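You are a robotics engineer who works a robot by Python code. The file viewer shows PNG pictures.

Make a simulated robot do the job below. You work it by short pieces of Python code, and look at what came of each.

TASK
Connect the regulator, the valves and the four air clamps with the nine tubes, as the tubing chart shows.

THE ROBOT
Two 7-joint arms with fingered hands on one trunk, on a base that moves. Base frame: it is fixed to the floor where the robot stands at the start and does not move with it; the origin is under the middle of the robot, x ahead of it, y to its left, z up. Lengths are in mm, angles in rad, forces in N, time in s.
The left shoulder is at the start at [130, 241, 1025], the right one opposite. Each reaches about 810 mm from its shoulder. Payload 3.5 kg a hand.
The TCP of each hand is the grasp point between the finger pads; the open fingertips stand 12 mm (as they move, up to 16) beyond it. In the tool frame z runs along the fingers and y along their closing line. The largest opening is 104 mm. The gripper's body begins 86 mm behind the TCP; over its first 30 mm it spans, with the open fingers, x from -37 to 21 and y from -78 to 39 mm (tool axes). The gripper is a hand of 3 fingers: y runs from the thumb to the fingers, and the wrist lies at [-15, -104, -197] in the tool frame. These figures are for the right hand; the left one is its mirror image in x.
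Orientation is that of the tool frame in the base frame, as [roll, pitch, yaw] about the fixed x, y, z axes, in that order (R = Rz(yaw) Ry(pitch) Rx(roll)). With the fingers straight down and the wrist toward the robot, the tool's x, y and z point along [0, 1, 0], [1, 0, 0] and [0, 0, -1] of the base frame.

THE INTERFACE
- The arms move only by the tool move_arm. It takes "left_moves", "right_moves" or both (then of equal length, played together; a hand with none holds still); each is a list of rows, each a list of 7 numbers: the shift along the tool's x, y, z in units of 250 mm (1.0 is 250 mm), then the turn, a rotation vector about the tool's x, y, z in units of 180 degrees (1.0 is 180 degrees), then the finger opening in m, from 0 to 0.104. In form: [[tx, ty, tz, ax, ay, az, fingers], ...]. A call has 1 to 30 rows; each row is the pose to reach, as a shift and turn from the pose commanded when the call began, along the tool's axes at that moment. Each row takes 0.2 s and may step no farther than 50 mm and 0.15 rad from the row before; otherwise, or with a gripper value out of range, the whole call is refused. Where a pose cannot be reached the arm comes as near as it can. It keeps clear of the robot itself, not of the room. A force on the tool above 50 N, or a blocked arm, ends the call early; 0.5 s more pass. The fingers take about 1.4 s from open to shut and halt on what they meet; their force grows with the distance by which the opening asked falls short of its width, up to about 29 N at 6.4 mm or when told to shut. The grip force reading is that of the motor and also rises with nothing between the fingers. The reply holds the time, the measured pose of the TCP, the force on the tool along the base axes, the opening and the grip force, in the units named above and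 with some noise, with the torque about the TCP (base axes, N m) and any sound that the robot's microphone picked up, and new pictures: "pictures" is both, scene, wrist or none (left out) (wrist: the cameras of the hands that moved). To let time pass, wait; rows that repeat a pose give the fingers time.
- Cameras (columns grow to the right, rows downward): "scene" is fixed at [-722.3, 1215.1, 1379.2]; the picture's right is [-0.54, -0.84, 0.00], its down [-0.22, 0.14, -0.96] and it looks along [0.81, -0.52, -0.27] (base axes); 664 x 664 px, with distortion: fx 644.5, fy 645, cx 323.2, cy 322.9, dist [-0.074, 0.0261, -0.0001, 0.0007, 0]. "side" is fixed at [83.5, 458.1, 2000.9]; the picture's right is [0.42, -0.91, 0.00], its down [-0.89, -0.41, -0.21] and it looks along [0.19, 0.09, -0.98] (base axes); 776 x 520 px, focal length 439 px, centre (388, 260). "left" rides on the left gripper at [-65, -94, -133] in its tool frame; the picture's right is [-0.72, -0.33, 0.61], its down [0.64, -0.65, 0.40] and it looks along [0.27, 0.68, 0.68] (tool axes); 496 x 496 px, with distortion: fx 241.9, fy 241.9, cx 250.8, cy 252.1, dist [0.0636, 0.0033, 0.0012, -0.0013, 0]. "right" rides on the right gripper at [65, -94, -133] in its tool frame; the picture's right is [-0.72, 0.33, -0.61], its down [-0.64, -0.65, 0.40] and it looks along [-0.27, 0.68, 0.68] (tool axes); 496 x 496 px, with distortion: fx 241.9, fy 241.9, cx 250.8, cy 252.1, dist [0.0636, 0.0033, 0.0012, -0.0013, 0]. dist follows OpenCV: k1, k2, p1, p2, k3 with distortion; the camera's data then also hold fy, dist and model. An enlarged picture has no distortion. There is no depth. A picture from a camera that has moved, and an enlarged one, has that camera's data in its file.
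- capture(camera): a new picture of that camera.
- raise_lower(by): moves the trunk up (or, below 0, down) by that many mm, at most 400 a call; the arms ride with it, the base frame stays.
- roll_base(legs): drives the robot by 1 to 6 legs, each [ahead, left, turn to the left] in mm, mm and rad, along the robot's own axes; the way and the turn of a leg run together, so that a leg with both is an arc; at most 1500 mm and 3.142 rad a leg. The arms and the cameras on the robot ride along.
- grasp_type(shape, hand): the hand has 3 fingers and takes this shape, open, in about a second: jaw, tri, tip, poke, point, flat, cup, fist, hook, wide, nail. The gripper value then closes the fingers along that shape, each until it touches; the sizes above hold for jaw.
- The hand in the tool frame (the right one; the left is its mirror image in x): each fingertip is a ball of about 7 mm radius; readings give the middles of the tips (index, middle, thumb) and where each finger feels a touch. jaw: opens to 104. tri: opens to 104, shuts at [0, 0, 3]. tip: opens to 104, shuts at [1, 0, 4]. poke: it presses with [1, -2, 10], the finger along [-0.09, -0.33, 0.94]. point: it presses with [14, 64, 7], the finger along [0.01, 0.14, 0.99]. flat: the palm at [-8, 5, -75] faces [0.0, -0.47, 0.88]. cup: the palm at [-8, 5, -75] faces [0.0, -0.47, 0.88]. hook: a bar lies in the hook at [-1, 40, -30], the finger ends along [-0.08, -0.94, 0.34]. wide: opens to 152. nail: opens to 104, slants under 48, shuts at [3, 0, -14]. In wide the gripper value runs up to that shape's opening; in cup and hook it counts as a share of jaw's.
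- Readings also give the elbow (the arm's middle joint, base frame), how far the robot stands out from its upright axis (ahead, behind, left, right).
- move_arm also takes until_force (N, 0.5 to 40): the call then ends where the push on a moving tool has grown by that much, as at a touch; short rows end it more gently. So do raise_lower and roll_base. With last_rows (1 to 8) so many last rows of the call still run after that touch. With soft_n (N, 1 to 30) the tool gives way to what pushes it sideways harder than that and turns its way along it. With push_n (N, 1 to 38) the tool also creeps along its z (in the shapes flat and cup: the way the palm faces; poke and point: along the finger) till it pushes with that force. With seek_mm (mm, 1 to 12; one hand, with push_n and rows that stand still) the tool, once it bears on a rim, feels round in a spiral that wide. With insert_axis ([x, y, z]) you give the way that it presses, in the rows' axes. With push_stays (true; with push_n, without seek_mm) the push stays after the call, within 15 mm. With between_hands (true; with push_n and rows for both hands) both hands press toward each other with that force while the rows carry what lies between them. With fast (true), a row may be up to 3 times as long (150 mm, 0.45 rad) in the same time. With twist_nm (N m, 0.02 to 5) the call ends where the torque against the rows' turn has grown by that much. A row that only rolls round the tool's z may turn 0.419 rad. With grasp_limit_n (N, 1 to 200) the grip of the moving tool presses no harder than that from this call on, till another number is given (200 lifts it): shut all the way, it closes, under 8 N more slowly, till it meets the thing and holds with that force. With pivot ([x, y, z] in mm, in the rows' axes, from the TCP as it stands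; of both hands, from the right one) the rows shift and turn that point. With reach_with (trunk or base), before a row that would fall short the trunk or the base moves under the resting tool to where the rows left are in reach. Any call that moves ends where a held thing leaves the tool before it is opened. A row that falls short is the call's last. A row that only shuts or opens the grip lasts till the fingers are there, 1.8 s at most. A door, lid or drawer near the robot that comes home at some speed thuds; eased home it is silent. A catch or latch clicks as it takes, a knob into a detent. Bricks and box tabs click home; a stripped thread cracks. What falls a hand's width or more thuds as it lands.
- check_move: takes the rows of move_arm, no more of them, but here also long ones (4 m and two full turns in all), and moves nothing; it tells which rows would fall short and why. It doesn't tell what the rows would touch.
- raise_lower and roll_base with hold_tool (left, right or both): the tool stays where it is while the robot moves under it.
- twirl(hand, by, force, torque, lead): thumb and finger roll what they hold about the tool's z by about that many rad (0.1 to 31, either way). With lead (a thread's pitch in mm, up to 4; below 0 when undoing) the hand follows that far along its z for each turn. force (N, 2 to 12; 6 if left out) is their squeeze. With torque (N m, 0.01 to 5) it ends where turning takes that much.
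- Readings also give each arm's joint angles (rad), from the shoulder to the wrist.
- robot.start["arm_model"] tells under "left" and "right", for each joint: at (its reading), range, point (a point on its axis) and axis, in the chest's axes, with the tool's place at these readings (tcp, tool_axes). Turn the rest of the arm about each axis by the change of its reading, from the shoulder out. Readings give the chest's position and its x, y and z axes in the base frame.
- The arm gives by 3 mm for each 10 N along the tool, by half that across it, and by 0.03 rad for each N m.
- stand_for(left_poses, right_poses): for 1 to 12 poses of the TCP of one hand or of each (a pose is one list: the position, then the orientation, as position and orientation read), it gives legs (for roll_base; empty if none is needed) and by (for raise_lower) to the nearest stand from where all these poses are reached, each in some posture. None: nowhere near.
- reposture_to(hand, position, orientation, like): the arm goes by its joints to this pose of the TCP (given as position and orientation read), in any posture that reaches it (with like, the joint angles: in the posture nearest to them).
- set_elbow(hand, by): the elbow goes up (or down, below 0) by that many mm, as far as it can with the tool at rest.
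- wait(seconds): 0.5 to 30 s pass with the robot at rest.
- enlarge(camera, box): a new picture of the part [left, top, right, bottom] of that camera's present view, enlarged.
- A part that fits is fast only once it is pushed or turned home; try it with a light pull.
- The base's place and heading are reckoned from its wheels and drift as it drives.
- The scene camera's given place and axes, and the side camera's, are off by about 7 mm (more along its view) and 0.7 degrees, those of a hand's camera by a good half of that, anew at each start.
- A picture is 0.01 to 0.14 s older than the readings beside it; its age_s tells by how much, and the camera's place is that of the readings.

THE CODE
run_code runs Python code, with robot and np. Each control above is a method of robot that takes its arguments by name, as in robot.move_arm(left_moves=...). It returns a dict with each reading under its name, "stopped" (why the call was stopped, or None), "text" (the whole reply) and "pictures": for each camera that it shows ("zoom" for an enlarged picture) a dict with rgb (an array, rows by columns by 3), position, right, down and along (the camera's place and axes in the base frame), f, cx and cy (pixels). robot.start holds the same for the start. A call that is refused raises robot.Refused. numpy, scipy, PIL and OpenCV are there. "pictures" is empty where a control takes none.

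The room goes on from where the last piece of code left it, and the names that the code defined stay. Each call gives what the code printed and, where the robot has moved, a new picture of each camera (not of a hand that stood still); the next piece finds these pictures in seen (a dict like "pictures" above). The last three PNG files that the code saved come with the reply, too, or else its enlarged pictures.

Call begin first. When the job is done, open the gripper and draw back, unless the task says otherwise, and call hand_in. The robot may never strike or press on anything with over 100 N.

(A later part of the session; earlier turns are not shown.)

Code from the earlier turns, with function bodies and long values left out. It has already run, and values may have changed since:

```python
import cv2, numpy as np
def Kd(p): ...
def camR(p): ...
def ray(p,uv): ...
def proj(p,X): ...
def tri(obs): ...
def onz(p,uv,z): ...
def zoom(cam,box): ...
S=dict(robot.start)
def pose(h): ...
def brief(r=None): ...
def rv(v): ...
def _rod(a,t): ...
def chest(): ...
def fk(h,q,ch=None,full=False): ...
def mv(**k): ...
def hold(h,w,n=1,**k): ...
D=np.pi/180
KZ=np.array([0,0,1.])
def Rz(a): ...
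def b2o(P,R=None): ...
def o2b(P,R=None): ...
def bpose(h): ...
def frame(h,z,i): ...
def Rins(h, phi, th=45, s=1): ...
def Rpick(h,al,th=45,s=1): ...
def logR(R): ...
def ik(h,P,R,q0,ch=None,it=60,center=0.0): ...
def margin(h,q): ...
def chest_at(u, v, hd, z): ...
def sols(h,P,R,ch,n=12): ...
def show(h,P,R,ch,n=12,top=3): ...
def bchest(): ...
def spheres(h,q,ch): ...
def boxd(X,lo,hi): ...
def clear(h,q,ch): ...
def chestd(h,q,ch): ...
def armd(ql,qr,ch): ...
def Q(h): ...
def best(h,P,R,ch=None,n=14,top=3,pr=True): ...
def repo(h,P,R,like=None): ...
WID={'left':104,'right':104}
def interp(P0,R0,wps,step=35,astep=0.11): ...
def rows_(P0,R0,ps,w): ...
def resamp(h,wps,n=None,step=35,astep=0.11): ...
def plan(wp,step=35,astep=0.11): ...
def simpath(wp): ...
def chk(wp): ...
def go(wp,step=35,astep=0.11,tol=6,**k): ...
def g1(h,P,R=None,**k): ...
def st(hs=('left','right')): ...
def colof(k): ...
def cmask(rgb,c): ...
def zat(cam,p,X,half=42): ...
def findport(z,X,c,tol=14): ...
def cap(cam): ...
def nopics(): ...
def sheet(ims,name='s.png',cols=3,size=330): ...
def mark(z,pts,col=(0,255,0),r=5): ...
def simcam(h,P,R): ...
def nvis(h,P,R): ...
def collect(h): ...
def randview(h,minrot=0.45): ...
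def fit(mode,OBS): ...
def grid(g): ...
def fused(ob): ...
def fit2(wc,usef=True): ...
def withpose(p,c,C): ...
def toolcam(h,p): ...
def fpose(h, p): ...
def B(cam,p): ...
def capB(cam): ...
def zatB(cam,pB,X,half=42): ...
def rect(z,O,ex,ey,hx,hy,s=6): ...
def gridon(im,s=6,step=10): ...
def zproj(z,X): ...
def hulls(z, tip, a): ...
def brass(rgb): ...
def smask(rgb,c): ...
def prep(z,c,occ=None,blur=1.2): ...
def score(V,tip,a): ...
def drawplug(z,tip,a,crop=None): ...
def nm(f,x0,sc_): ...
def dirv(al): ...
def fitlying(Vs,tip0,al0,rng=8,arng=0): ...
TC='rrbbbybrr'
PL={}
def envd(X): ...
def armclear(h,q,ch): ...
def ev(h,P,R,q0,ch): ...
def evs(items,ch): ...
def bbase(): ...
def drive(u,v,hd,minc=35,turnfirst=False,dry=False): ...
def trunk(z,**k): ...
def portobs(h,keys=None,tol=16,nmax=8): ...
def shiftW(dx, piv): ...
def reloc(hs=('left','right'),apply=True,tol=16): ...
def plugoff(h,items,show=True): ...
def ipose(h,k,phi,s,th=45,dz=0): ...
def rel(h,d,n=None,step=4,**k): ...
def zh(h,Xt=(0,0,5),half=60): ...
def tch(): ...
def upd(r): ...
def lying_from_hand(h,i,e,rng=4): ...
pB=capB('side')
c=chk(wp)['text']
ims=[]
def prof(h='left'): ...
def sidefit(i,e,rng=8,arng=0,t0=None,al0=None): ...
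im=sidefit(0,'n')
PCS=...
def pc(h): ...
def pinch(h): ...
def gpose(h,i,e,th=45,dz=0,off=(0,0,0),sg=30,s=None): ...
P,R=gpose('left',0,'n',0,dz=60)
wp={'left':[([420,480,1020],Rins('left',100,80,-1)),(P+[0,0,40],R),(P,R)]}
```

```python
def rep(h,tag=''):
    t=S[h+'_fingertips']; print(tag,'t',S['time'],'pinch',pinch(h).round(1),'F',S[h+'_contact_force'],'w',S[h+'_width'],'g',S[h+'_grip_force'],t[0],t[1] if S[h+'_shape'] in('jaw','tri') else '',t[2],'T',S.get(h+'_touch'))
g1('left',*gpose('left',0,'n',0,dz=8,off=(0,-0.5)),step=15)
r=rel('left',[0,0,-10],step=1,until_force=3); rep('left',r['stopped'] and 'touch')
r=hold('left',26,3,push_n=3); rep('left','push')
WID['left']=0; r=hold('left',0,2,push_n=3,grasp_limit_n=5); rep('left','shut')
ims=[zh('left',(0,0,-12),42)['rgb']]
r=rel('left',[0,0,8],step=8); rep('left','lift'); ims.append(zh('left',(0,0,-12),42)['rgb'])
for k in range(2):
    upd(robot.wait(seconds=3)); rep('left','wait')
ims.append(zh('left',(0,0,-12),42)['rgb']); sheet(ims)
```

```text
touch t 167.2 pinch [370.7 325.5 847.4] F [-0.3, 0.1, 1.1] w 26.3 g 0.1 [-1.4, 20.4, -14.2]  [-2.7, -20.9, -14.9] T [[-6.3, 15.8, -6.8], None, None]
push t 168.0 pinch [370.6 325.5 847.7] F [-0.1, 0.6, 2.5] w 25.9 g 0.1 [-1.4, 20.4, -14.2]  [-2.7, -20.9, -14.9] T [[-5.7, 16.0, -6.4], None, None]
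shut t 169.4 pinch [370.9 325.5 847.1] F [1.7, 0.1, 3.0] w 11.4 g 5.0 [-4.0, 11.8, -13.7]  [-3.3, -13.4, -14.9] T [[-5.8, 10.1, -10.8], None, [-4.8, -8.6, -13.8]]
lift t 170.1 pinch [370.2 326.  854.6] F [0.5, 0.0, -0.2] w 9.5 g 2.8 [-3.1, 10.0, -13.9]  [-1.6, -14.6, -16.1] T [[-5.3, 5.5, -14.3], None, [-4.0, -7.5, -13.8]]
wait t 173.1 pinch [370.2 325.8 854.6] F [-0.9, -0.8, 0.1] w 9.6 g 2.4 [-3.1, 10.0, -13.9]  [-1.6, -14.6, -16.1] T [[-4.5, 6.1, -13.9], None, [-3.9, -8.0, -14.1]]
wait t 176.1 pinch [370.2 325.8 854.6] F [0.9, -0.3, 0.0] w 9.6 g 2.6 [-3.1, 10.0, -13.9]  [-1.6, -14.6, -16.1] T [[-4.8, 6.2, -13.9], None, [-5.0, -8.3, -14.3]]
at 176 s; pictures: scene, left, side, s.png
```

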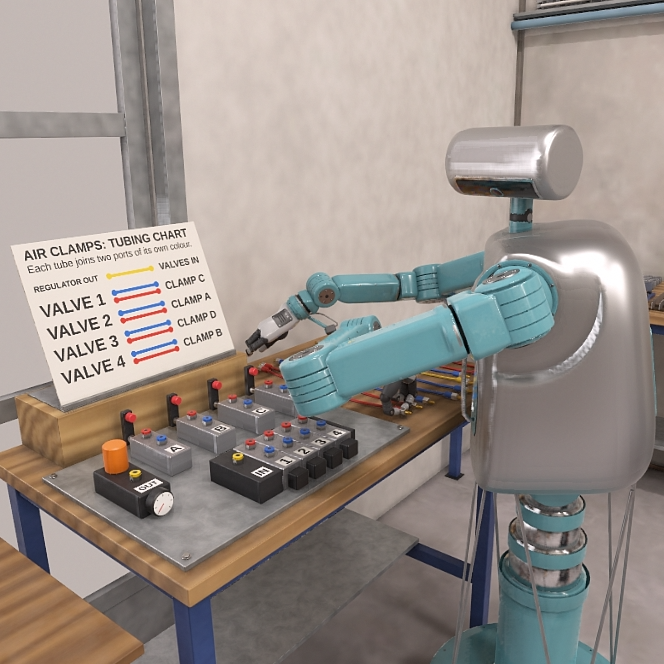

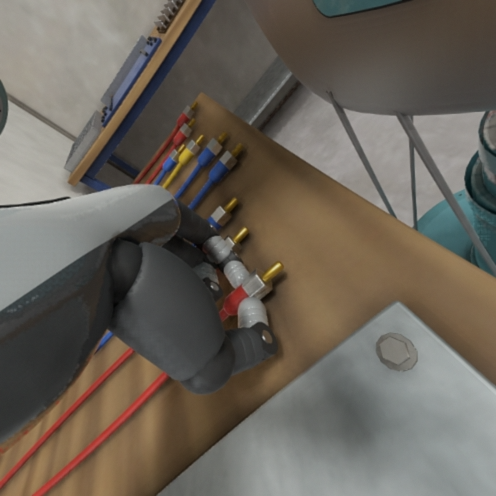

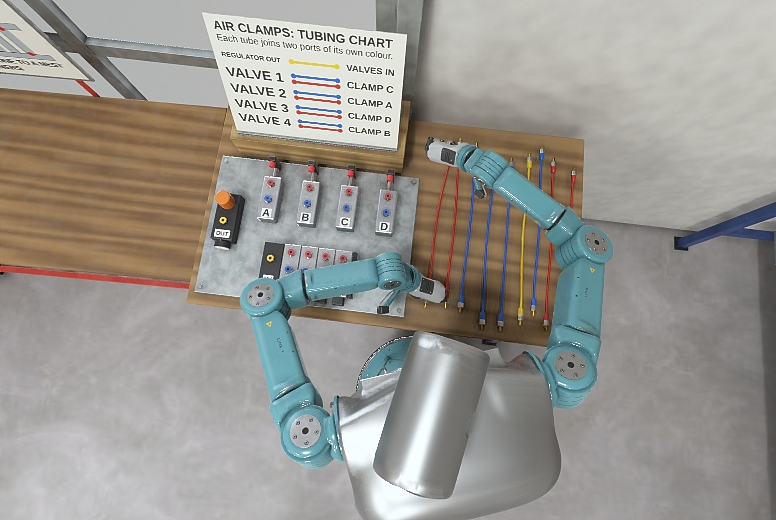

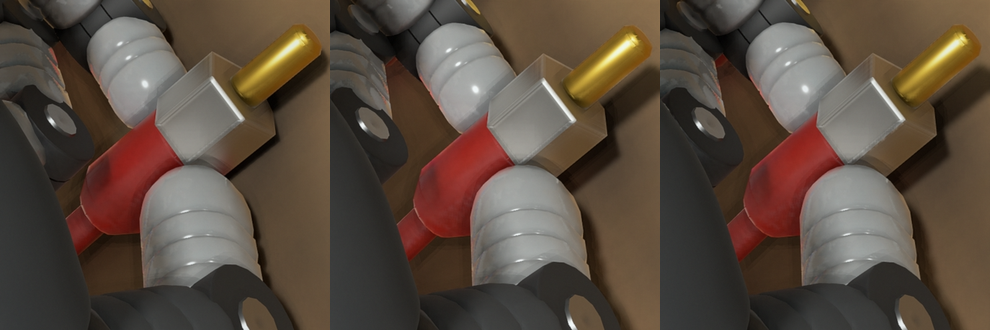

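```python
ims=[]
for f in(8,12,18,29):
    r=hold('left',0,3,grasp_limit_n=f); upd(robot.wait(seconds=3)); rep('left',f); ims.append(zh('left',(0,0,-12),42)['rgb'])
    t=S['left_fingertips']
    if t[0][1]-t[2][1]<19: break
sheet(ims,cols=4,size=250)
```

```text
8 t 179.8 pinch [370.2 325.8 854.6] F [0.2, -0.1, -0.7] w 9.9 g 3.5 [-3.8, 11.1, -14.7]  [-1.6, -14.6, -16.1] T [[-5.2, 5.7, -14.0], None, [-4.4, -8.9, -14.3]]
12 t 183.5 pinch [370.2 325.8 854.6] F [0.2, 1.1, 0.1] w 8.9 g 5.1 [-4.1, 9.7, -13.8]  [-1.6, -14.6, -16.1] T [[-5.3, 5.9, -14.5], None, [-3.6, -8.8, -14.0]]
18 t 187.2 pinch [370.2 325.8 854.6] F [0.2, 0.3, -0.2] w 8.7 g 8.3 [-2.7, 10.7, -14.0]  [-1.3, -12.9, -15.2] T [[-3.5, 5.8, -14.4], None, [-3.9, -7.9, -13.8]]
29 t 191.0 pinch [370.2 325.8 854.6] F [1.0, 0.0, 0.4] w 6.8 g 28.6 [-3.5, 8.7, -13.6]  [-3.0, -13.6, -15.2] T [[-3.6, 5.6, -14.3], None, [-4.3, -8.8, -14.7]]
at 191 s; pictures: scene, side, s.png
```

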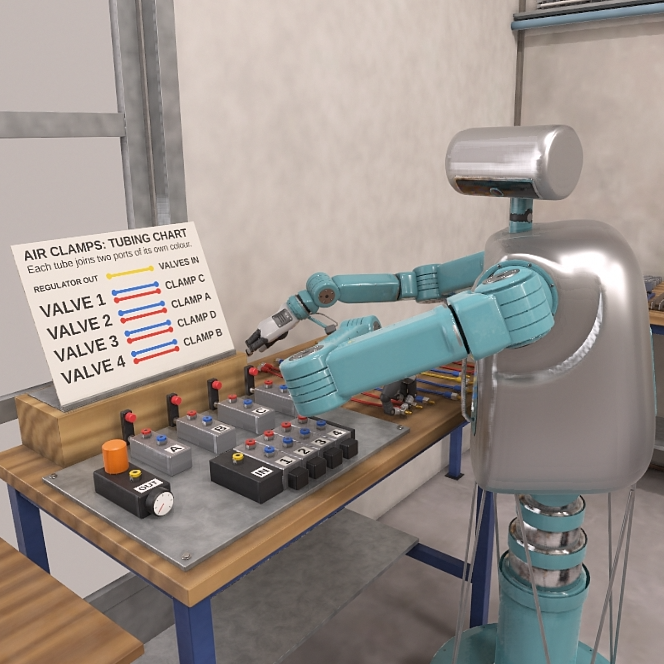

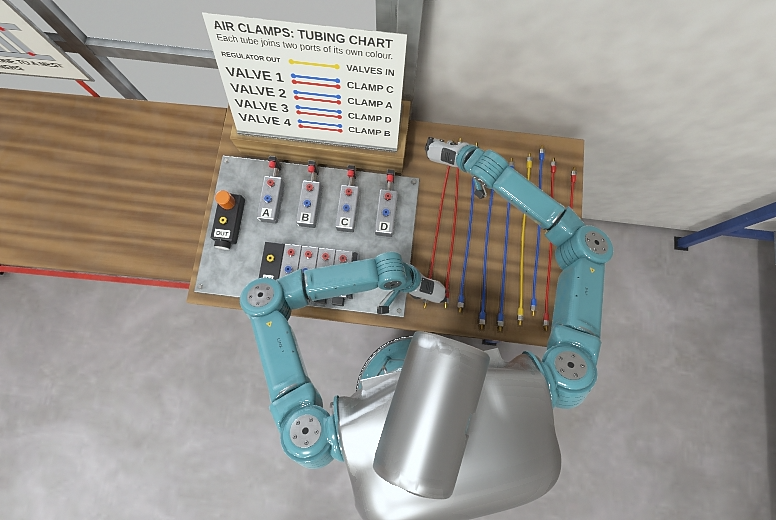

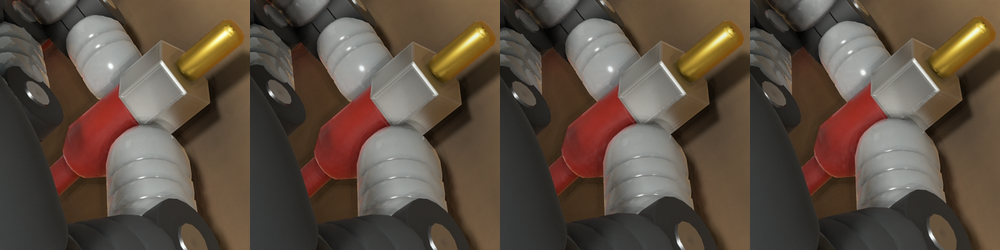

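```python
hold('left',0,2,grasp_limit_n=8)
r=rel('left',[0,0,-7],step=2,until_force=2); WID['left']=26; hold('left',26,2); rel('left',[0,0,40],step=10)
upd(robot.grasp_type(shape='tip',hand='left')); hold('left',26,3)
t,a,im=lying_from_hand('left',0,'n'); PL[0,'n']=(t,a)
def topick(h,P,R):
    g1(h,P,R,step=15)
    P1,R1=bpose(h)
    if np.linalg.norm(P1-P)>0.9: g1(h,P,R)
topick('left',*gpose('left',0,'n',0,dz=6))
r=rel('left',[0,0,-8],step=1,until_force=2); rep('left',r['stopped'] and 'touch')
r=hold('left',26,3,push_n=3); rep('left','push')
WID['left']=0; r=hold('left',0,2,push_n=3,grasp_limit_n=5); rep('left','shut')
ims=[zh('left',(0,0,3),42)['rgb']]
r=rel('left',[0,0,5],step=8); rep('left','lift'); ims.append(zh('left',(0,0,3),42)['rgb'])
for k in range(2):
    upd(robot.wait(seconds=3)); rep('left','wait')
ims.append(zh('left',(0,0,3),42)['rgb']); sheet(ims)
```

```text
left plug [340.02 329.61 846.2 ] 175.1 96 nut [361.94 327.75 846.2 ] pinch [372.86 328.31 869.84]
touch t 202.8 pinch [370.3 327.1 849.7] F [-0.8, 0.4, 1.0] w 25.4 g 0.1 [0.5, 20.1, 4.4]  [-0.5, -20.8, 3.2] T [[-3.7, 22.0, 13.1], None, None]
push t 203.9 pinch [373.2 325.8 848.2] F [0.5, -0.3, 1.7] w 24.0 g 1.1 [-1.0, 13.8, 2.0]  [-1.0, -11.9, 1.7] T [[-4.0, 12.2, 8.2], None, [-1.3, -5.3, 3.0]]
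shut t 204.9 pinch [373.1 326.4 848.4] F [-0.1, -0.1, 4.4] w 18.6 g 5.2 [-1.0, 12.2, 2.9]  [-0.1, -12.1, 2.0] T [[-2.0, 10.0, 8.3], None, [-2.5, -11.0, 7.7]]
lift t 205.5 pinch [372.9 328.6 852.1] F [0.2, 0.6, -0.3] w 18.6 g 4.3 [-1.0, 12.2, 2.9]  [-0.1, -12.1, 2.0] T [[-1.3, 7.2, 4.0], None, [-0.1, -6.1, 2.9]]
wait t 208.5 pinch [372.9 328.5 852.2] F [0.1, -1.0, -0.2] w 18.6 g 5.1 [-1.0, 12.2, 2.9]  [-0.1, -12.1, 2.0] T [[-1.6, 7.4, 3.4], None, [0.0, -6.4, 3.5]]
wait t 211.5 pinch [372.9 328.5 852.2] F [-0.1, 0.4, -0.1] w 18.6 g 4.9 [-1.0, 12.2, 2.9]  [-0.1, -12.1, 2.0] T [[-0.9, 7.8, 4.2], None, [-0.9, -6.5, 3.1]]
at 212 s; pictures: scene, left, side, s.png
```

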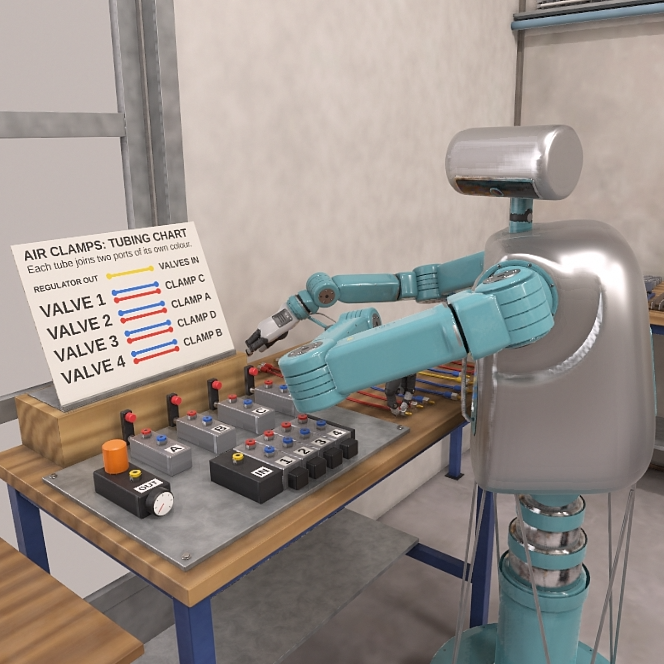

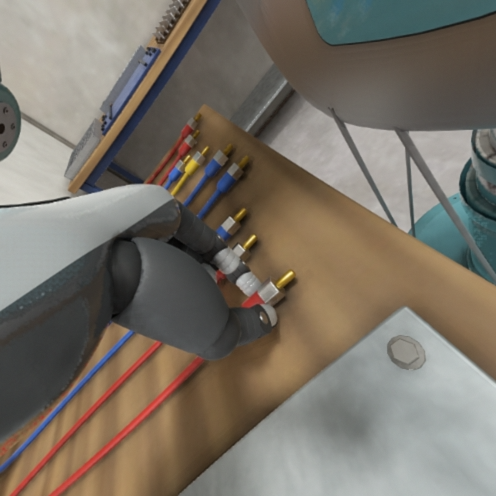

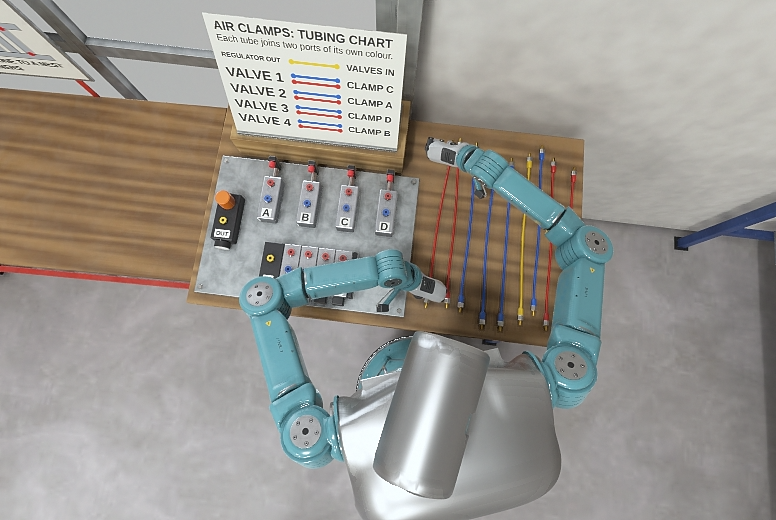

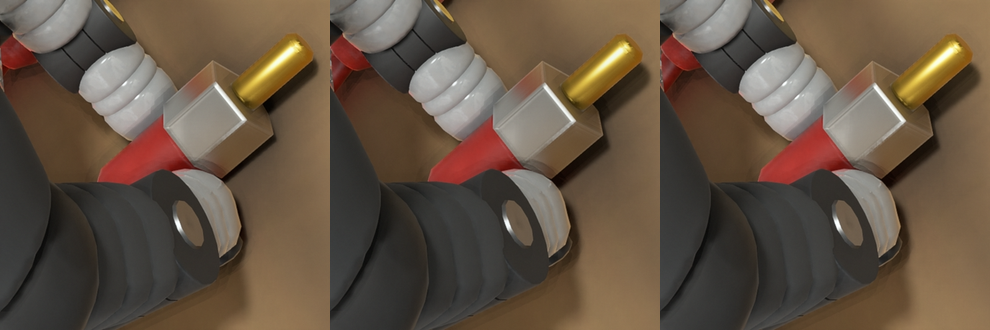

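```python
def occmask(rgb):
    hsv=cv2.cvtColor(cv2.GaussianBlur(np.ascontiguousarray(rgb),(0,0),1.0),cv2.COLOR_RGB2HSV); return (hsv[...,1]<70)|(hsv[...,2]<40)
def adir(h,s,th,be=0):   # pin direction in the tool frame
    sx=s*(1 if h=='right' else -1); return np.array([sx*np.cos(th*D)*np.cos(be*D),np.sin(be*D),np.sin(th*D)*np.cos(be*D)])
def prepo(z,c):
    V=prep(z,c); o=occmask(z['rgb'])
    for k in('mp','ms'): V[k]=np.where(o&(V[k]<0),V[k]*0.15,V[k])
    return V
IH={}
def inhand(h,c,s,th0,extra=(),own=True,sg=30,show=True):
    Vs=list(extra)
    if own: Vs.append(prepo(zh(h,pc(h)+adir(h,s,th0)*5,50),c))
    p0=pc(h)
    def mk(x):
        a=adir(h,s,x[3],x[4]); n=adir(h,s,x[3]+90); return p0+a*x[0]+n*x[1]+[0,x[2],0],a
    f=lambda x:-sum(score(V,*mk(x)) for V in Vs)+3*((x[2]/0.7)**2+(x[4]/4)**2+(x[1]/2)**2)
    x0=min(([g,0,0,t,0] for g in(sg-4,sg,sg+4) for t in np.arange(th0-20,th0+21,10)),key=f)
    x,sc_=nm(f,x0,[2,1,.5,5,2]); x,sc_=nm(f,x,[1,.5,.5,2,2]); tip,a=mk(x); IH[h]=(tip,a,x)
    print(' inhand',h,'s %.1f out %.1f y %.1f th %.1f be %.1f'%tuple(x),'score',[round(score(V,tip,a)) for V in Vs])
    return [drawplug(V['z'],tip,a,34) for V in Vs]
ims=inhand('left','r',1,0)
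c0=pinch('left'); al=PL[0,'n'][1]
for th in(20,40,55):
    R=Rpick('left',al,th,1); g1('left',c0-[0,0,1]-R@pc('left'),R,astep=0.07); rep('left',th); ims+=inhand('left','r',1,th-15)
    t=S['left_fingertips']
    if t[0][1]-t[2][1]<20: break
sheet(ims,cols=4,size=250)
```

```text
inhand left s 32.1 out -0.2 y 0.6 th -3.7 be 0.2 score [143]
20 t 213.2 pinch [372.6 326.9 851. ] F [-0.3, 0.5, -0.3] w 12.3 g 5.4 [-0.9, 12.6, 3.8]  [-1.1, -11.3, 1.8] T [[-0.5, 8.1, 4.1], None, [0.0, -5.3, 3.7]]
 inhand left s 32.1 out -0.3 y 0.5 th 16.9 be 4.1 score [136]
40 t 214.8 pinch [373.2 328.4 851.1] F [0.2, 0.4, -0.1] w 12.0 g 4.7 [-0.7, 11.9, 4.6]  [-0.2, -10.3, 2.2] T [[0.3, 7.1, 3.2], None, [-0.3, -4.7, 3.4]]
 inhand left s 31.7 out 0.3 y 0.4 th 31.5 be 1.4 score [139]
55 t 216.0 pinch [373.2 328.8 850.9] F [0.9, -0.2, 2.2] w 10.9 g 3.1 [-0.6, 11.9, 3.1]  [-1.4, -9.9, 1.8] T [[1.1, 7.3, 5.0], None, [0.9, -5.4, 4.5]]
 inhand left s 32.0 out 1.2 y 0.1 th 56.5 be 1.2 score [84]
at 216 s; pictures: scene, left, side, s.png
```

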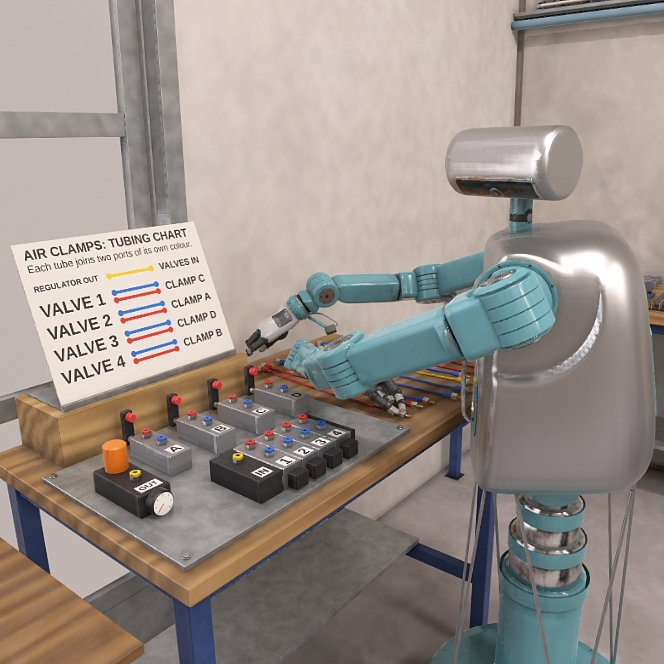

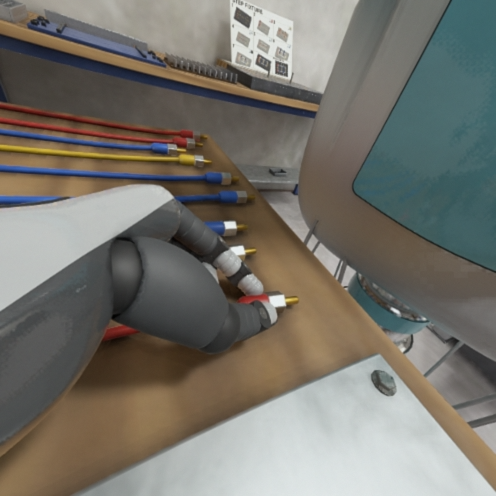

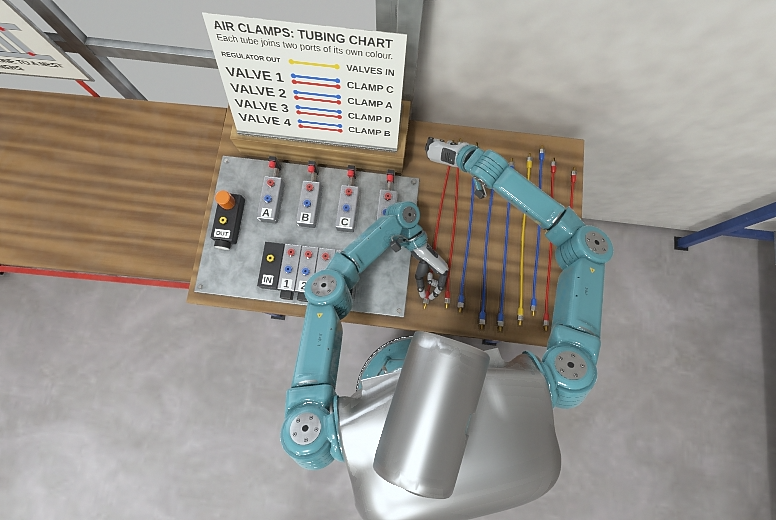

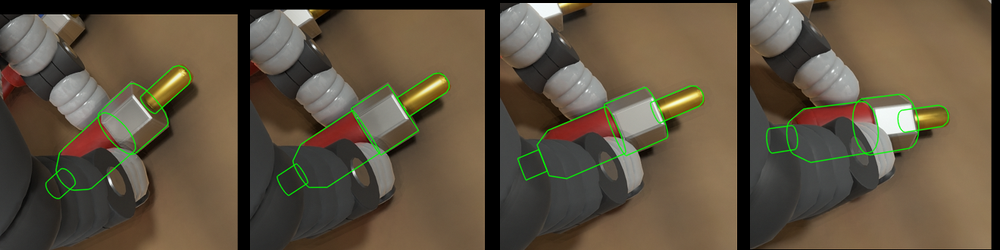

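```python
R=Rpick('left',al,42,1); g1('left',c0-[0,0,1]-R@pc('left'),R,astep=0.07); rep('left'); ims=inhand('left','r',1,42)
for f in(10,18,29):
    r=hold('left',0,3,grasp_limit_n=f); upd(robot.wait(seconds=2)); rep('left',f); ims+=inhand('left','r',1,42)
    t=S['left_fingertips']
    if t[0][1]-t[2][1]<17: break
sheet(ims,cols=4,size=250)
```

```text
t 217.3 pinch [372.  327.5 852. ] F [-0.5, 0.0, 0.9] w 10.9 g 2.8 [-0.9, 10.4, 3.3]  [0.4, -11.5, 1.6] T [[1.1, 6.4, 4.9], None, [1.5, -4.6, 4.1]]
 inhand left s 32.9 out 2.1 y 0.1 th 46.2 be 1.7 score [79]
10 t 220.0 pinch [372.  327.8 852.1] F [-0.4, 0.5, 0.6] w 9.7 g 4.7 [-0.9, 10.4, 3.3]  [-1.5, -10.2, 1.8] T [[0.1, 6.7, 4.9], None, [1.5, -5.2, 4.5]]
 inhand left s 33.0 out 1.5 y 0.1 th 47.4 be 2.1 score [57]
18 t 222.7 pinch [372.  327.7 852.5] F [0.2, 0.3, 1.6] w 7.6 g 8.7 [-1.0, 9.2, 4.5]  [-0.9, -9.2, 2.2] T [[-0.1, 6.4, 4.7], None, [1.2, -5.3, 3.6]]
 inhand left s 31.9 out 2.1 y 0.0 th 43.6 be 0.2 score [29]
29 t 225.8 pinch [370.6 327.1 855.7] F [0.7, -0.4, 7.6] w 8.2 g 5.1 [-0.7, 7.5, 2.8]  [-2.3, -5.1, 0.6] T [[1.0, 4.6, 4.5], None, [0.7, -3.6, 4.9]]
 inhand left s 31.3 out 1.4 y -0.1 th 47.0 be -1.7 score [1]
at 226 s; pictures: scene, left, side, s.png
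```

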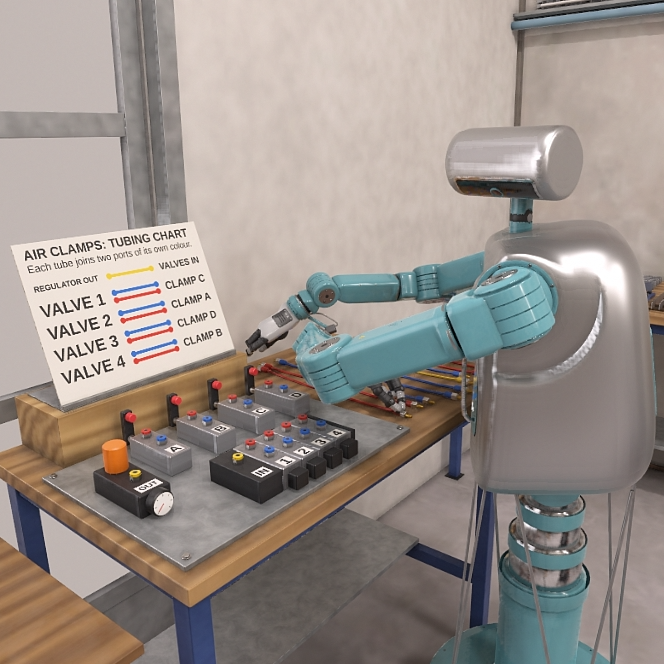

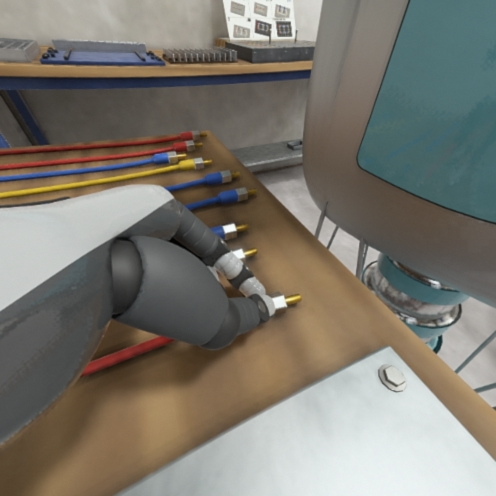

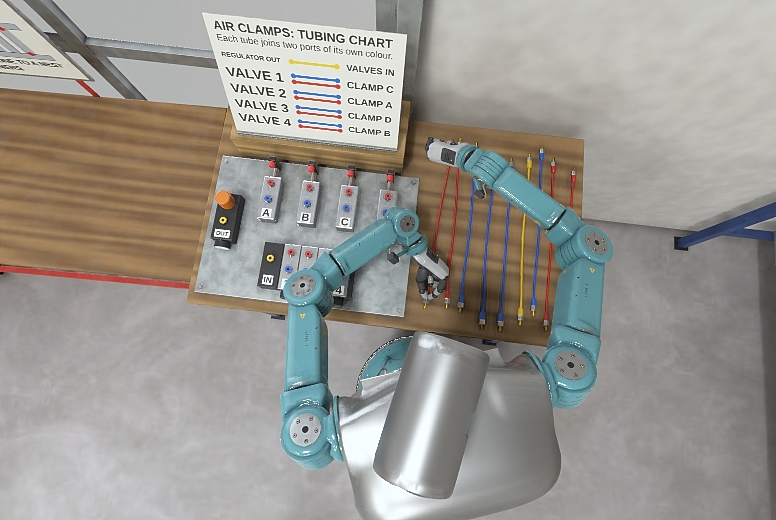

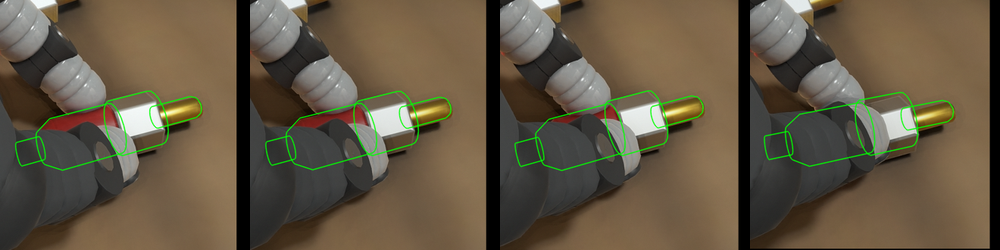

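```python
rel('left',[0,0,12],step=4); rel('left',[0,0,70],step=20); WID['left']=30; hold('left',30,2,grasp_limit_n=200)
PN=np.array([2.5,0,-14.8]); PT=np.array([0,0,4.])
def Xpick(tip,al,dz=0,sg=19):
    R=Rpick('right',al,0,-1); return tip-sg*dirv(al)+[0,0,dz]-R@PN,R
def Xpres(c,phi,th=0):
    R=Rins('right',phi,th,-1); return np.array(c,float)-R@PN,R
def Ydown(c,psi,tilt=0):   # psi: direction of the wrist offset; tilt>0 leans the hand toward the index side
    y=-dirv(psi); z=-KZ; R=np.column_stack([np.cross(y,z),y,z])@rv([0,tilt*D,0]); return np.array(c,float)-R@PT,R
def scan(name,h,PR,q0,st_):
    out=[]
    for u,v,hd,z in st_:
        q,e,m,c,d=ev(h,*PR,q0,chest_at(u,v,hd,z)); out.append((min(m,.7)*100-10*e+min(c-30,0)+min(d-30,0),u,v,hd,z,q,round(c),round(d)))
    print(name)
    for o in sorted(out,key=lambda o:-o[0])[:5]: print('  %.0f'%o[0],*o[1:])
v0=200
ST=[(u,v0+dv,hd,z) for u in(-60,0,55) for dv in(-100,0,100,200,300) for hd in(-40,-20,0,20) for z in(1160,1260)]
scan('near s-1','right',Xpick(np.array([330,v0,846.]),180),np.array([1.3,0.3,-1.3,1.8,1.3,-1.6,2.4]),ST)
scan('far','right',Xpick(np.array([815,v0,846.]),0),np.array([1.4,0.6,-1.4,1.2,1.3,-0.9,-0.4]),ST)
nopics()
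```

```text
near s-1
  24 0 500 -40 1260 [ 1.16 -0.05 -1.74  1.29  0.65 -1.77  2.33] 103 48
  22 -60 500 -20 1260 [ 1.19  0.26 -1.69  1.41  0.75 -1.79  2.48] 103 93
  20 -60 500 -40 1160 [ 1.55 -0.16 -1.79  1.29  0.99 -1.8   2.36] 103 49
  17 0 500 -40 1160 [ 1.61 -0.03 -1.86  1.63  1.07 -1.84  2.57] 103 67
  15 -60 400 -20 1260 [ 1.18 -0.   -1.74  1.28  0.82 -1.86  2.6 ] 103 55
far
  -296 55 300 20 1160 [ 1.5   0.37 -1.09  0.05  1.82 -1.4  -1.68] 52 119
  -349 55 400 20 1160 [ 1.46  0.58 -1.06  0.16  1.83 -1.49 -1.76] 59 143
  -382 55 200 20 1160 [ 1.5   0.21 -1.12  0.05  1.82 -1.3  -1.55] 60 98
  -665 55 100 20 1160 [ 1.42  0.24 -1.19  0.48  1.77 -1.15 -1.2 ] 88 100
  -683 55 500 20 1160 [ 1.36  0.86 -1.01  0.45  1.85 -1.56 -1.72] 82 173
at 230 s; pictures: scene, left, side, blank.png
```

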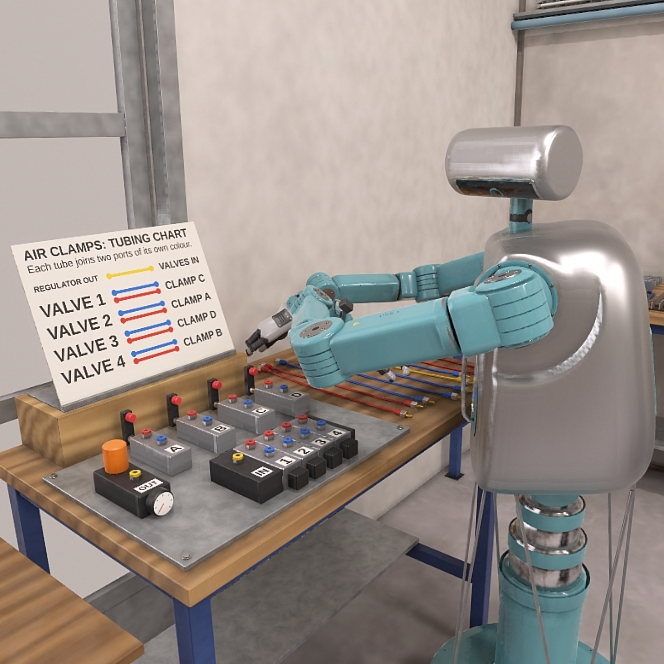

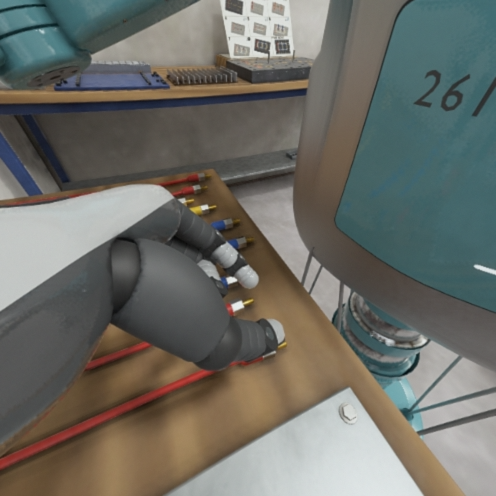

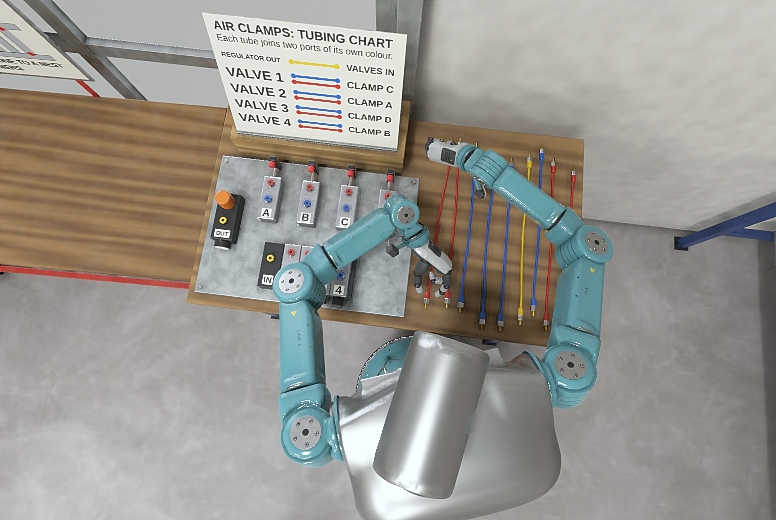

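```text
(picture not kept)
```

```python
def Rp(h,pitch,az=0):
    # index toward the robot (az=0), wrist outward; pitch>0: the hand leans toward the robot and points away
    return Rz(az*D)@Rpick(h,0,pitch,-1)
SX,SY=19.,38.
def Xp(c,pitch,az=0): R=Rp('right',pitch,az); return np.array(c,float)-R@PN,R
def Yp(c,pitch,az=0): R=Rp('left',pitch,az); return np.array(c,float)-R@PT,R
def scanN(items,ST,top=6):
    out=[]
    for u,v,hd,z in ST:
        ch=chest_at(u,v,hd,z); s,o=evs(items,ch); out.append((s,(u,v,hd,z),o))
    out.sort(key=lambda o:-o[0])
    for s,k,o in out[:top]: print(' %.0f'%s,k,' '.join('[m%.2f c%.0f d%.0f]'%(m,c,d) for q,e,m,c,d in o))
    print('   ',*[q for q,e,m,c,d in out[0][2]]); return out
qa=np.array([1.4,0.5,-1.5,1.7,1.4,-0.9,-0.3])
v0=330
c=np.array([450,v0,980.]); a=np.array([-np.cos(40*D),0,-np.sin(40*D)])
items=[('right',Xp([360,v0,847],0),qa),('right',Xp(c,40),qa),('left',Yp(c-a*19,-30),qa)]
o=scanN(items,[(u,v0+dv,hd,z) for u in(-60,0,50) for dv in(-100,0,100) for hd in(-20,0,20) for z in(1160,1260)])
c=np.array([640,v0,980.]); a=np.array([np.cos(30*D),0,-np.sin(30*D)])
items=[('right',Xp([800,v0,847],0),qa),('right',Xp(c,-30),qa),('left',Yp(c-a*19,40),qa)]
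o=scanN(items,[(u,v0+dv,hd,z) for u in(55,) for dv in(-200,-100,0,100) for hd in(10,20,30,40) for z in(1070,1120,1170)])
```

```text
67 (0, 430, -20, 1260) [m0.72 c104 d95] [m0.67 c216 d121] [m0.76 c177 d132]
 57 (-60, 430, -20, 1160) [m0.68 c104 d102] [m0.73 c216 d116] [m0.57 c150 d134]
 56 (50, 330, -20, 1260) [m0.56 c104 d67] [m0.57 c216 d89] [m0.76 c177 d175]
 55 (-60, 430, -20, 1260) [m0.55 c104 d73] [m0.72 c216 d105] [m0.61 c177 d115]
 52 (0, 330, -20, 1160) [m0.52 c104 d79] [m0.55 c211 d89] [m0.65 c148 d178]
 49 (50, 230, 0, 1260) [m0.62 c104 d77] [m0.49 c216 d87] [m0.58 c177 d139]
    [ 1.06  0.32 -1.51  1.49  1.52 -0.95 -0.93] [ 1.26  0.44 -1.53  1.85  0.94 -0.66 -0.64] [ 1.26  0.52 -1.23  1.32  1.94 -1.25 -0.43]
 40 (55, 230, 30, 1070) [m0.75 c22 d147] [m0.48 c94 d168] [m0.40 c119 d65]
 35 (55, 330, 20, 1070) [m0.53 c22 d128] [m0.37 c94 d160] [m0.41 c132 d66]
 29 (55, 130, 40, 1070) [m0.79 c22 d155] [m0.56 c94 d173] [m0.29 c127 d51]
 25 (55, 130, 40, 1120) [m0.42 c22 d135] [m0.61 c94 d168] [m0.28 c154 d52]
 15 (55, 330, 30, 1120) [m0.69 c22 d161] [m0.47 c94 d190] [m0.15 c156 d33]
 14 (55, 230, 30, 1120) [m0.32 c22 d123] [m0.53 c94 d164] [m0.40 c143 d67]
    [ 1.62  0.62 -1.16  0.79  1.77 -1.26 -0.99] [ 1.7   0.82 -1.11  1.33  2.11 -1.53 -0.3 ] [ 1.86 -0.   -1.29  1.41  1.52 -0.94 -0.92]
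at 230 s; pictures: none, as the robot has not moved
```

```python
wp={'left':[([420,480,1000],Rp('left',-20))],'right':[([680,200,1020],Rp('right',20))]}; simpath(wp); go(wp)
trunk(1260); drive(0,430,-20)
upd(robot.grasp_type(shape='nail',hand='right')); upd(robot.grasp_type(shape='tri',hand='left')); WID['right']=24; WID['left']=32
wp={'left':[([520,560,1080],Rp('left',0,-45))],'right':[Xp([365,328,960],0)]}; simpath(wp); print(go(wp)); st()
reloc(); im=sidefit(0,'n'); nopics()
```

```text
sim left marg 0.41 clear 110 chest 86 err 0.0 [ 1.55  0.48 -1.22  1.56  2.09 -1.6  -0.67]
  sim right marg 0.76 clear 72 chest 159 err 0.0 [ 1.43  1.07 -0.98  1.75  1.61 -1.19 -0.73]
  arms 169 rows 6
chest z 1260.1 None
drive clearance 190 [[-4.33, 160.81, 0.0], [0.0, 0.0, -0.7]]
base [ -3.4 437.5 -19.3] None
  sim left marg 0.14 clear 198 chest 114 err 0.0 [ 1.36  0.91 -1.03  1.41  2.   -1.8  -1.44]
  sim right marg 0.62 clear 127 chest 97 err 0.0 [ 1.03  0.32 -1.14  1.66  1.43 -1.32 -0.77]
  arms 212 rows 12
True
left [ 519.7  560.8 1077.4] F [-0.2, -1.0, 0.6] w 33.6 g 0.1 q [ 1.27  0.88 -0.89  1.41  1.94 -1.85 -1.41] m0.15 c198
right [367.6 328.  944.7] F [0.4, 0.4, -0.5] w 24.2 g 0.1 q [ 0.96  0.29 -1.05  1.66  1.37 -1.4  -0.78] m0.61 c127
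reloc {'left': 8, 'right': 7} [ 4.35 -9.78 -0.03] yaw mrad -12.6 res med 0.49 max 0.83
side 0 n [339.31 329.34 846.2 ] 174.7 -64
at 242 s; pictures: scene, right, left, side, blank.png
```

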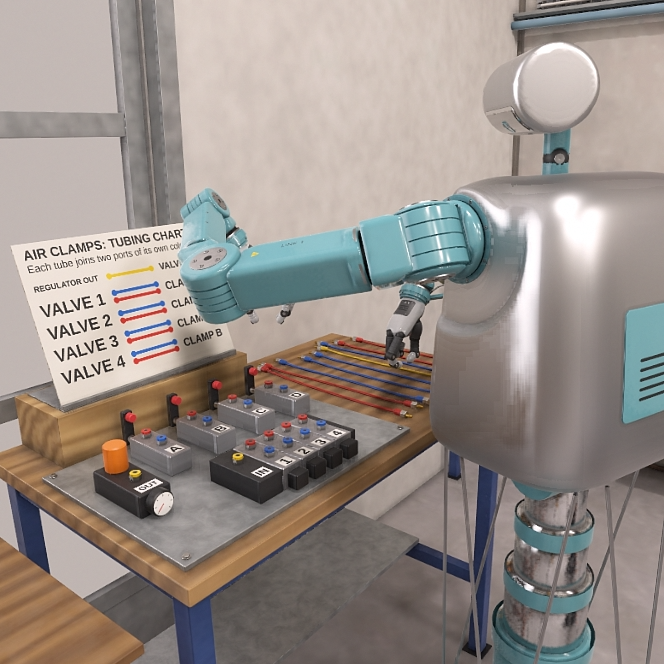

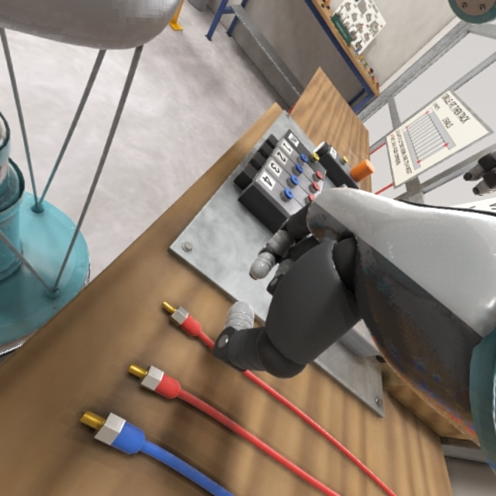

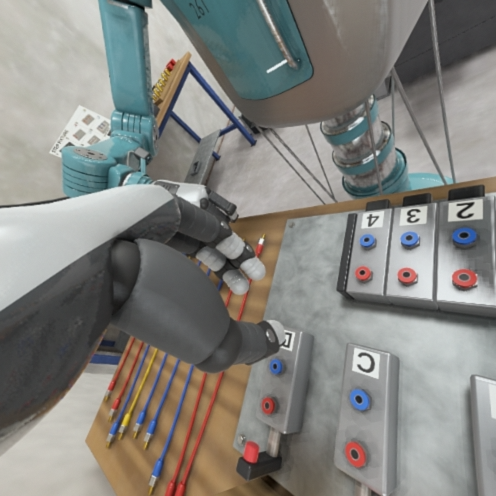

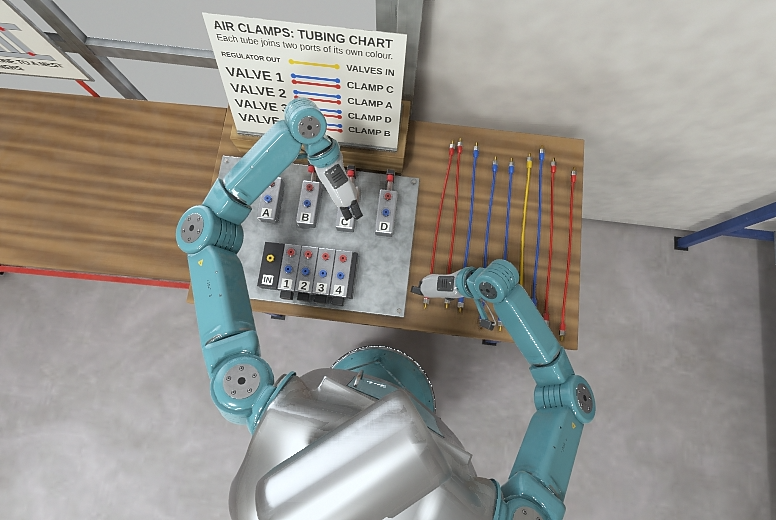

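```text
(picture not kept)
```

```python
X_,Y_='right','left'
def xmeasure(i,e,rng=8,arng=0):
    pB=capB(X_); tip,al=PL[i,e]; z=zatB(X_,pB,tip-22*dirv(al),62); t,a,s=fitlying([prepo(z,TC[i])],tip,al,rng,arng)
    print(' plug',t.round(1),round(a,1),'score',round(s),'moved',(t-tip).round(1)[:2]); return t,a,s,drawplug(z,t,dirv(a),36)
def xgp(i,e,dz=0,dy=0,sg=None):
    tip,al=PL[i,e]; R=Rpick(X_,al,0,1 if e=='n' else -1); return tip-(sg or SX)*dirv(al)+[0,0,dz]+R[:,1]*dy-R@PN,R
def settle(h,P,R,tol=0.7,n=2):
    for k in range(n):
        P1,R1=bpose(h)
        if np.linalg.norm(P1-P)<tol and np.linalg.norm(logR(R1.T@R))<0.012: break
        g1(h,P,R,step=10)
def xpick(i,e,dy=0,w=24):
    WID[X_]=w; g1(X_,*xgp(i,e,45))
    t,a,s,im=xmeasure(i,e,4); ims=[im]
    if s<150: sheet(ims); print('no plug'); return False
    PL[i,e]=(t,a); P,R=xgp(i,e,6,dy); g1(X_,P,R,step=15); settle(X_,P,R)
    r=rel(X_,[0,0,-9],step=1.5,until_force=2); rep(X_,'touch' if r['stopped'] else 'NOTOUCH')
    if pinch(X_)[2]>849.6: ims.append(zh(X_,PN,90)['rgb']); sheet(ims); print('too high'); return False
    hold(X_,w,2,push_n=3); WID[X_]=0; hold(X_,0,2,push_n=3,grasp_limit_n=5); rep(X_,'shut')
    rel(X_,[0,0,4],step=4); rep(X_,'lift')
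    for f in(12,20,29): hold(X_,0,2,grasp_limit_n=f)
    rep(X_,'29N'); ims+=inhand(X_,TC[i],1 if e=='n' else -1,0,sg=SX); sheet(ims)
    t=S[X_+'_fingertips']; return t[0][1]-t[2][1]>19.5
print(xpick(0,'n',dy=2,w=22))
```

```text
plug [341.9 330.  846.2] 174.7 score 90 moved [1.9 0.4]
no plug
False
at 242 s; pictures: scene, right, side, s.png
```

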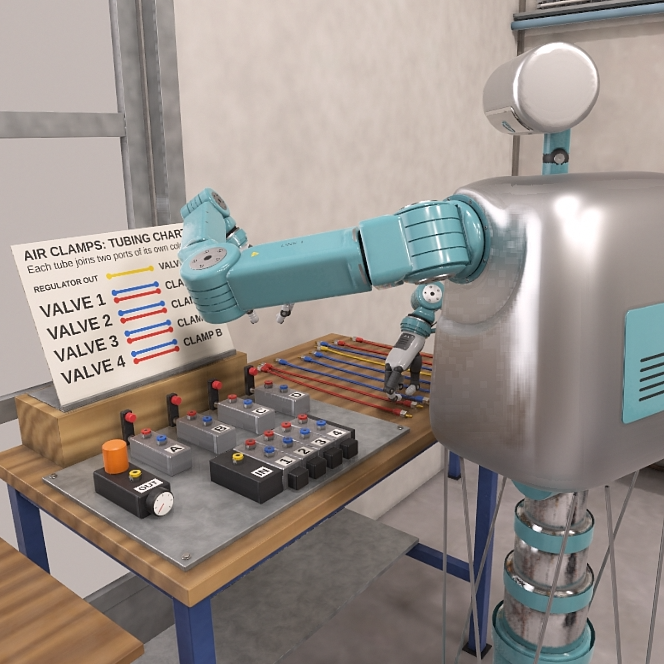

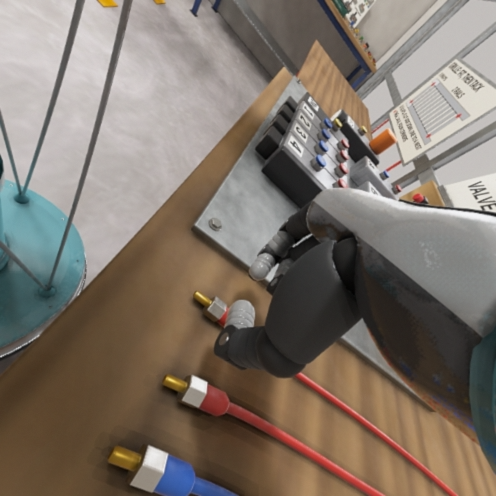

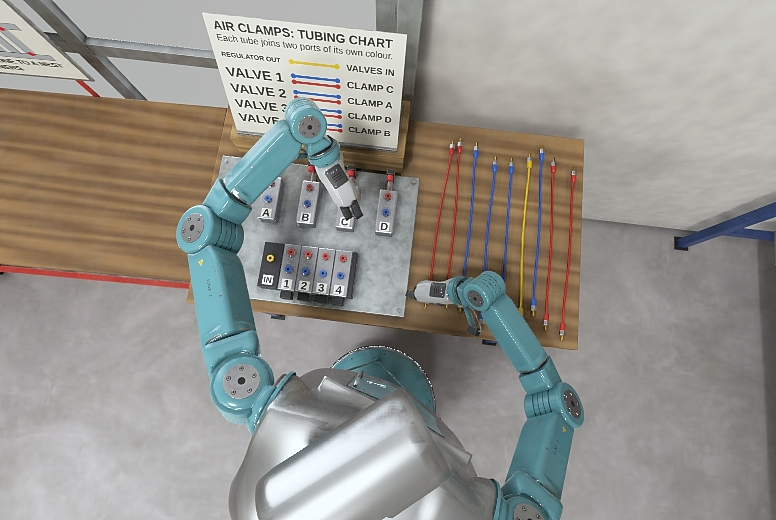

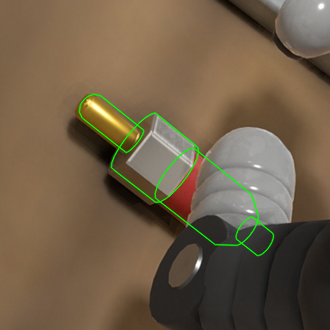

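```python
def xhover(i,e):
    P,R=xgp(i,e,40); return P-35*R[:,0],R
def xpick(i,e,dy=0,w=24,rng=4,arng=0):
    WID[X_]=w; g1(X_,*xhover(i,e))
    t,a,s,im=xmeasure(i,e,rng,arng); ims=[im]
    if s<220: sheet(ims); print('no plug'); return False
    PL[i,e]=(t,a); P,R=xgp(i,e,6,dy); go({X_:[(P+[0,0,16],R),(P,R)]},step=15); settle(X_,P,R)
    r=rel(X_,[0,0,-9],step=1.5,until_force=2); rep(X_,'touch' if r['stopped'] else 'NOTOUCH')
    if pinch(X_)[2]>849.6: ims.append(zh(X_,PN,90)['rgb']); sheet(ims); print('too high'); return False
    hold(X_,w,2,push_n=3); WID[X_]=0; hold(X_,0,2,push_n=3,grasp_limit_n=5); rep(X_,'shut')
    rel(X_,[0,0,4],step=4); rep(X_,'lift')
    for f in(12,20,29): hold(X_,0,2,grasp_limit_n=f)
    rep(X_,'29N'); ims+=inhand(X_,TC[i],1 if e=='n' else -1,0,sg=SX); sheet(ims)
    t=S[X_+'_fingertips']; return t[0][1]-t[2][1]>19.5
print(xpick(0,'n',dy=2,w=22))
```

```text
plug [340.9 331.  846.2] 173.2 score 331 moved [0.9 1.4]
touch t 246.6 pinch [360.5 330.8 848.4] F [0.0, 0.2, 1.6] w 22.0 g 0.2 [2.6, 17.8, -14.1]  [1.7, -19.4, -14.6] T [[5.3, 14.2, -7.0], None, None]
shut t 248.8 pinch [360.9 328.7 846.1] F [-0.2, 0.5, 2.1] w 12.8 g 4.8 [2.9, 13.0, -15.4]  [3.2, -14.4, -15.1] T [[4.5, 9.9, -12.9], None, [3.2, -9.2, -13.4]]
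lift t 249.3 pinch [360.5 330.4 849.3] F [0.6, 0.5, -0.6] w 11.8 g 4.9 [2.9, 13.0, -15.4]  [3.4, -14.4, -16.2] T [[3.0, 8.0, -16.0], None, [2.9, -8.5, -14.2]]
29N t 251.3 pinch [360.6 330.4 849.4] F [-0.1, -0.1, 1.0] w 8.0 g 28.4 [3.2, 10.0, -14.4]  [2.5, -12.1, -15.9] T [[2.2, 6.0, -12.5], None, [1.2, -8.1, -14.8]]
 inhand right s 18.2 out 2.7 y 0.5 th -2.9 be -2.6 score [130]
True
at 251 s; pictures: scene, right, side, s.png
```

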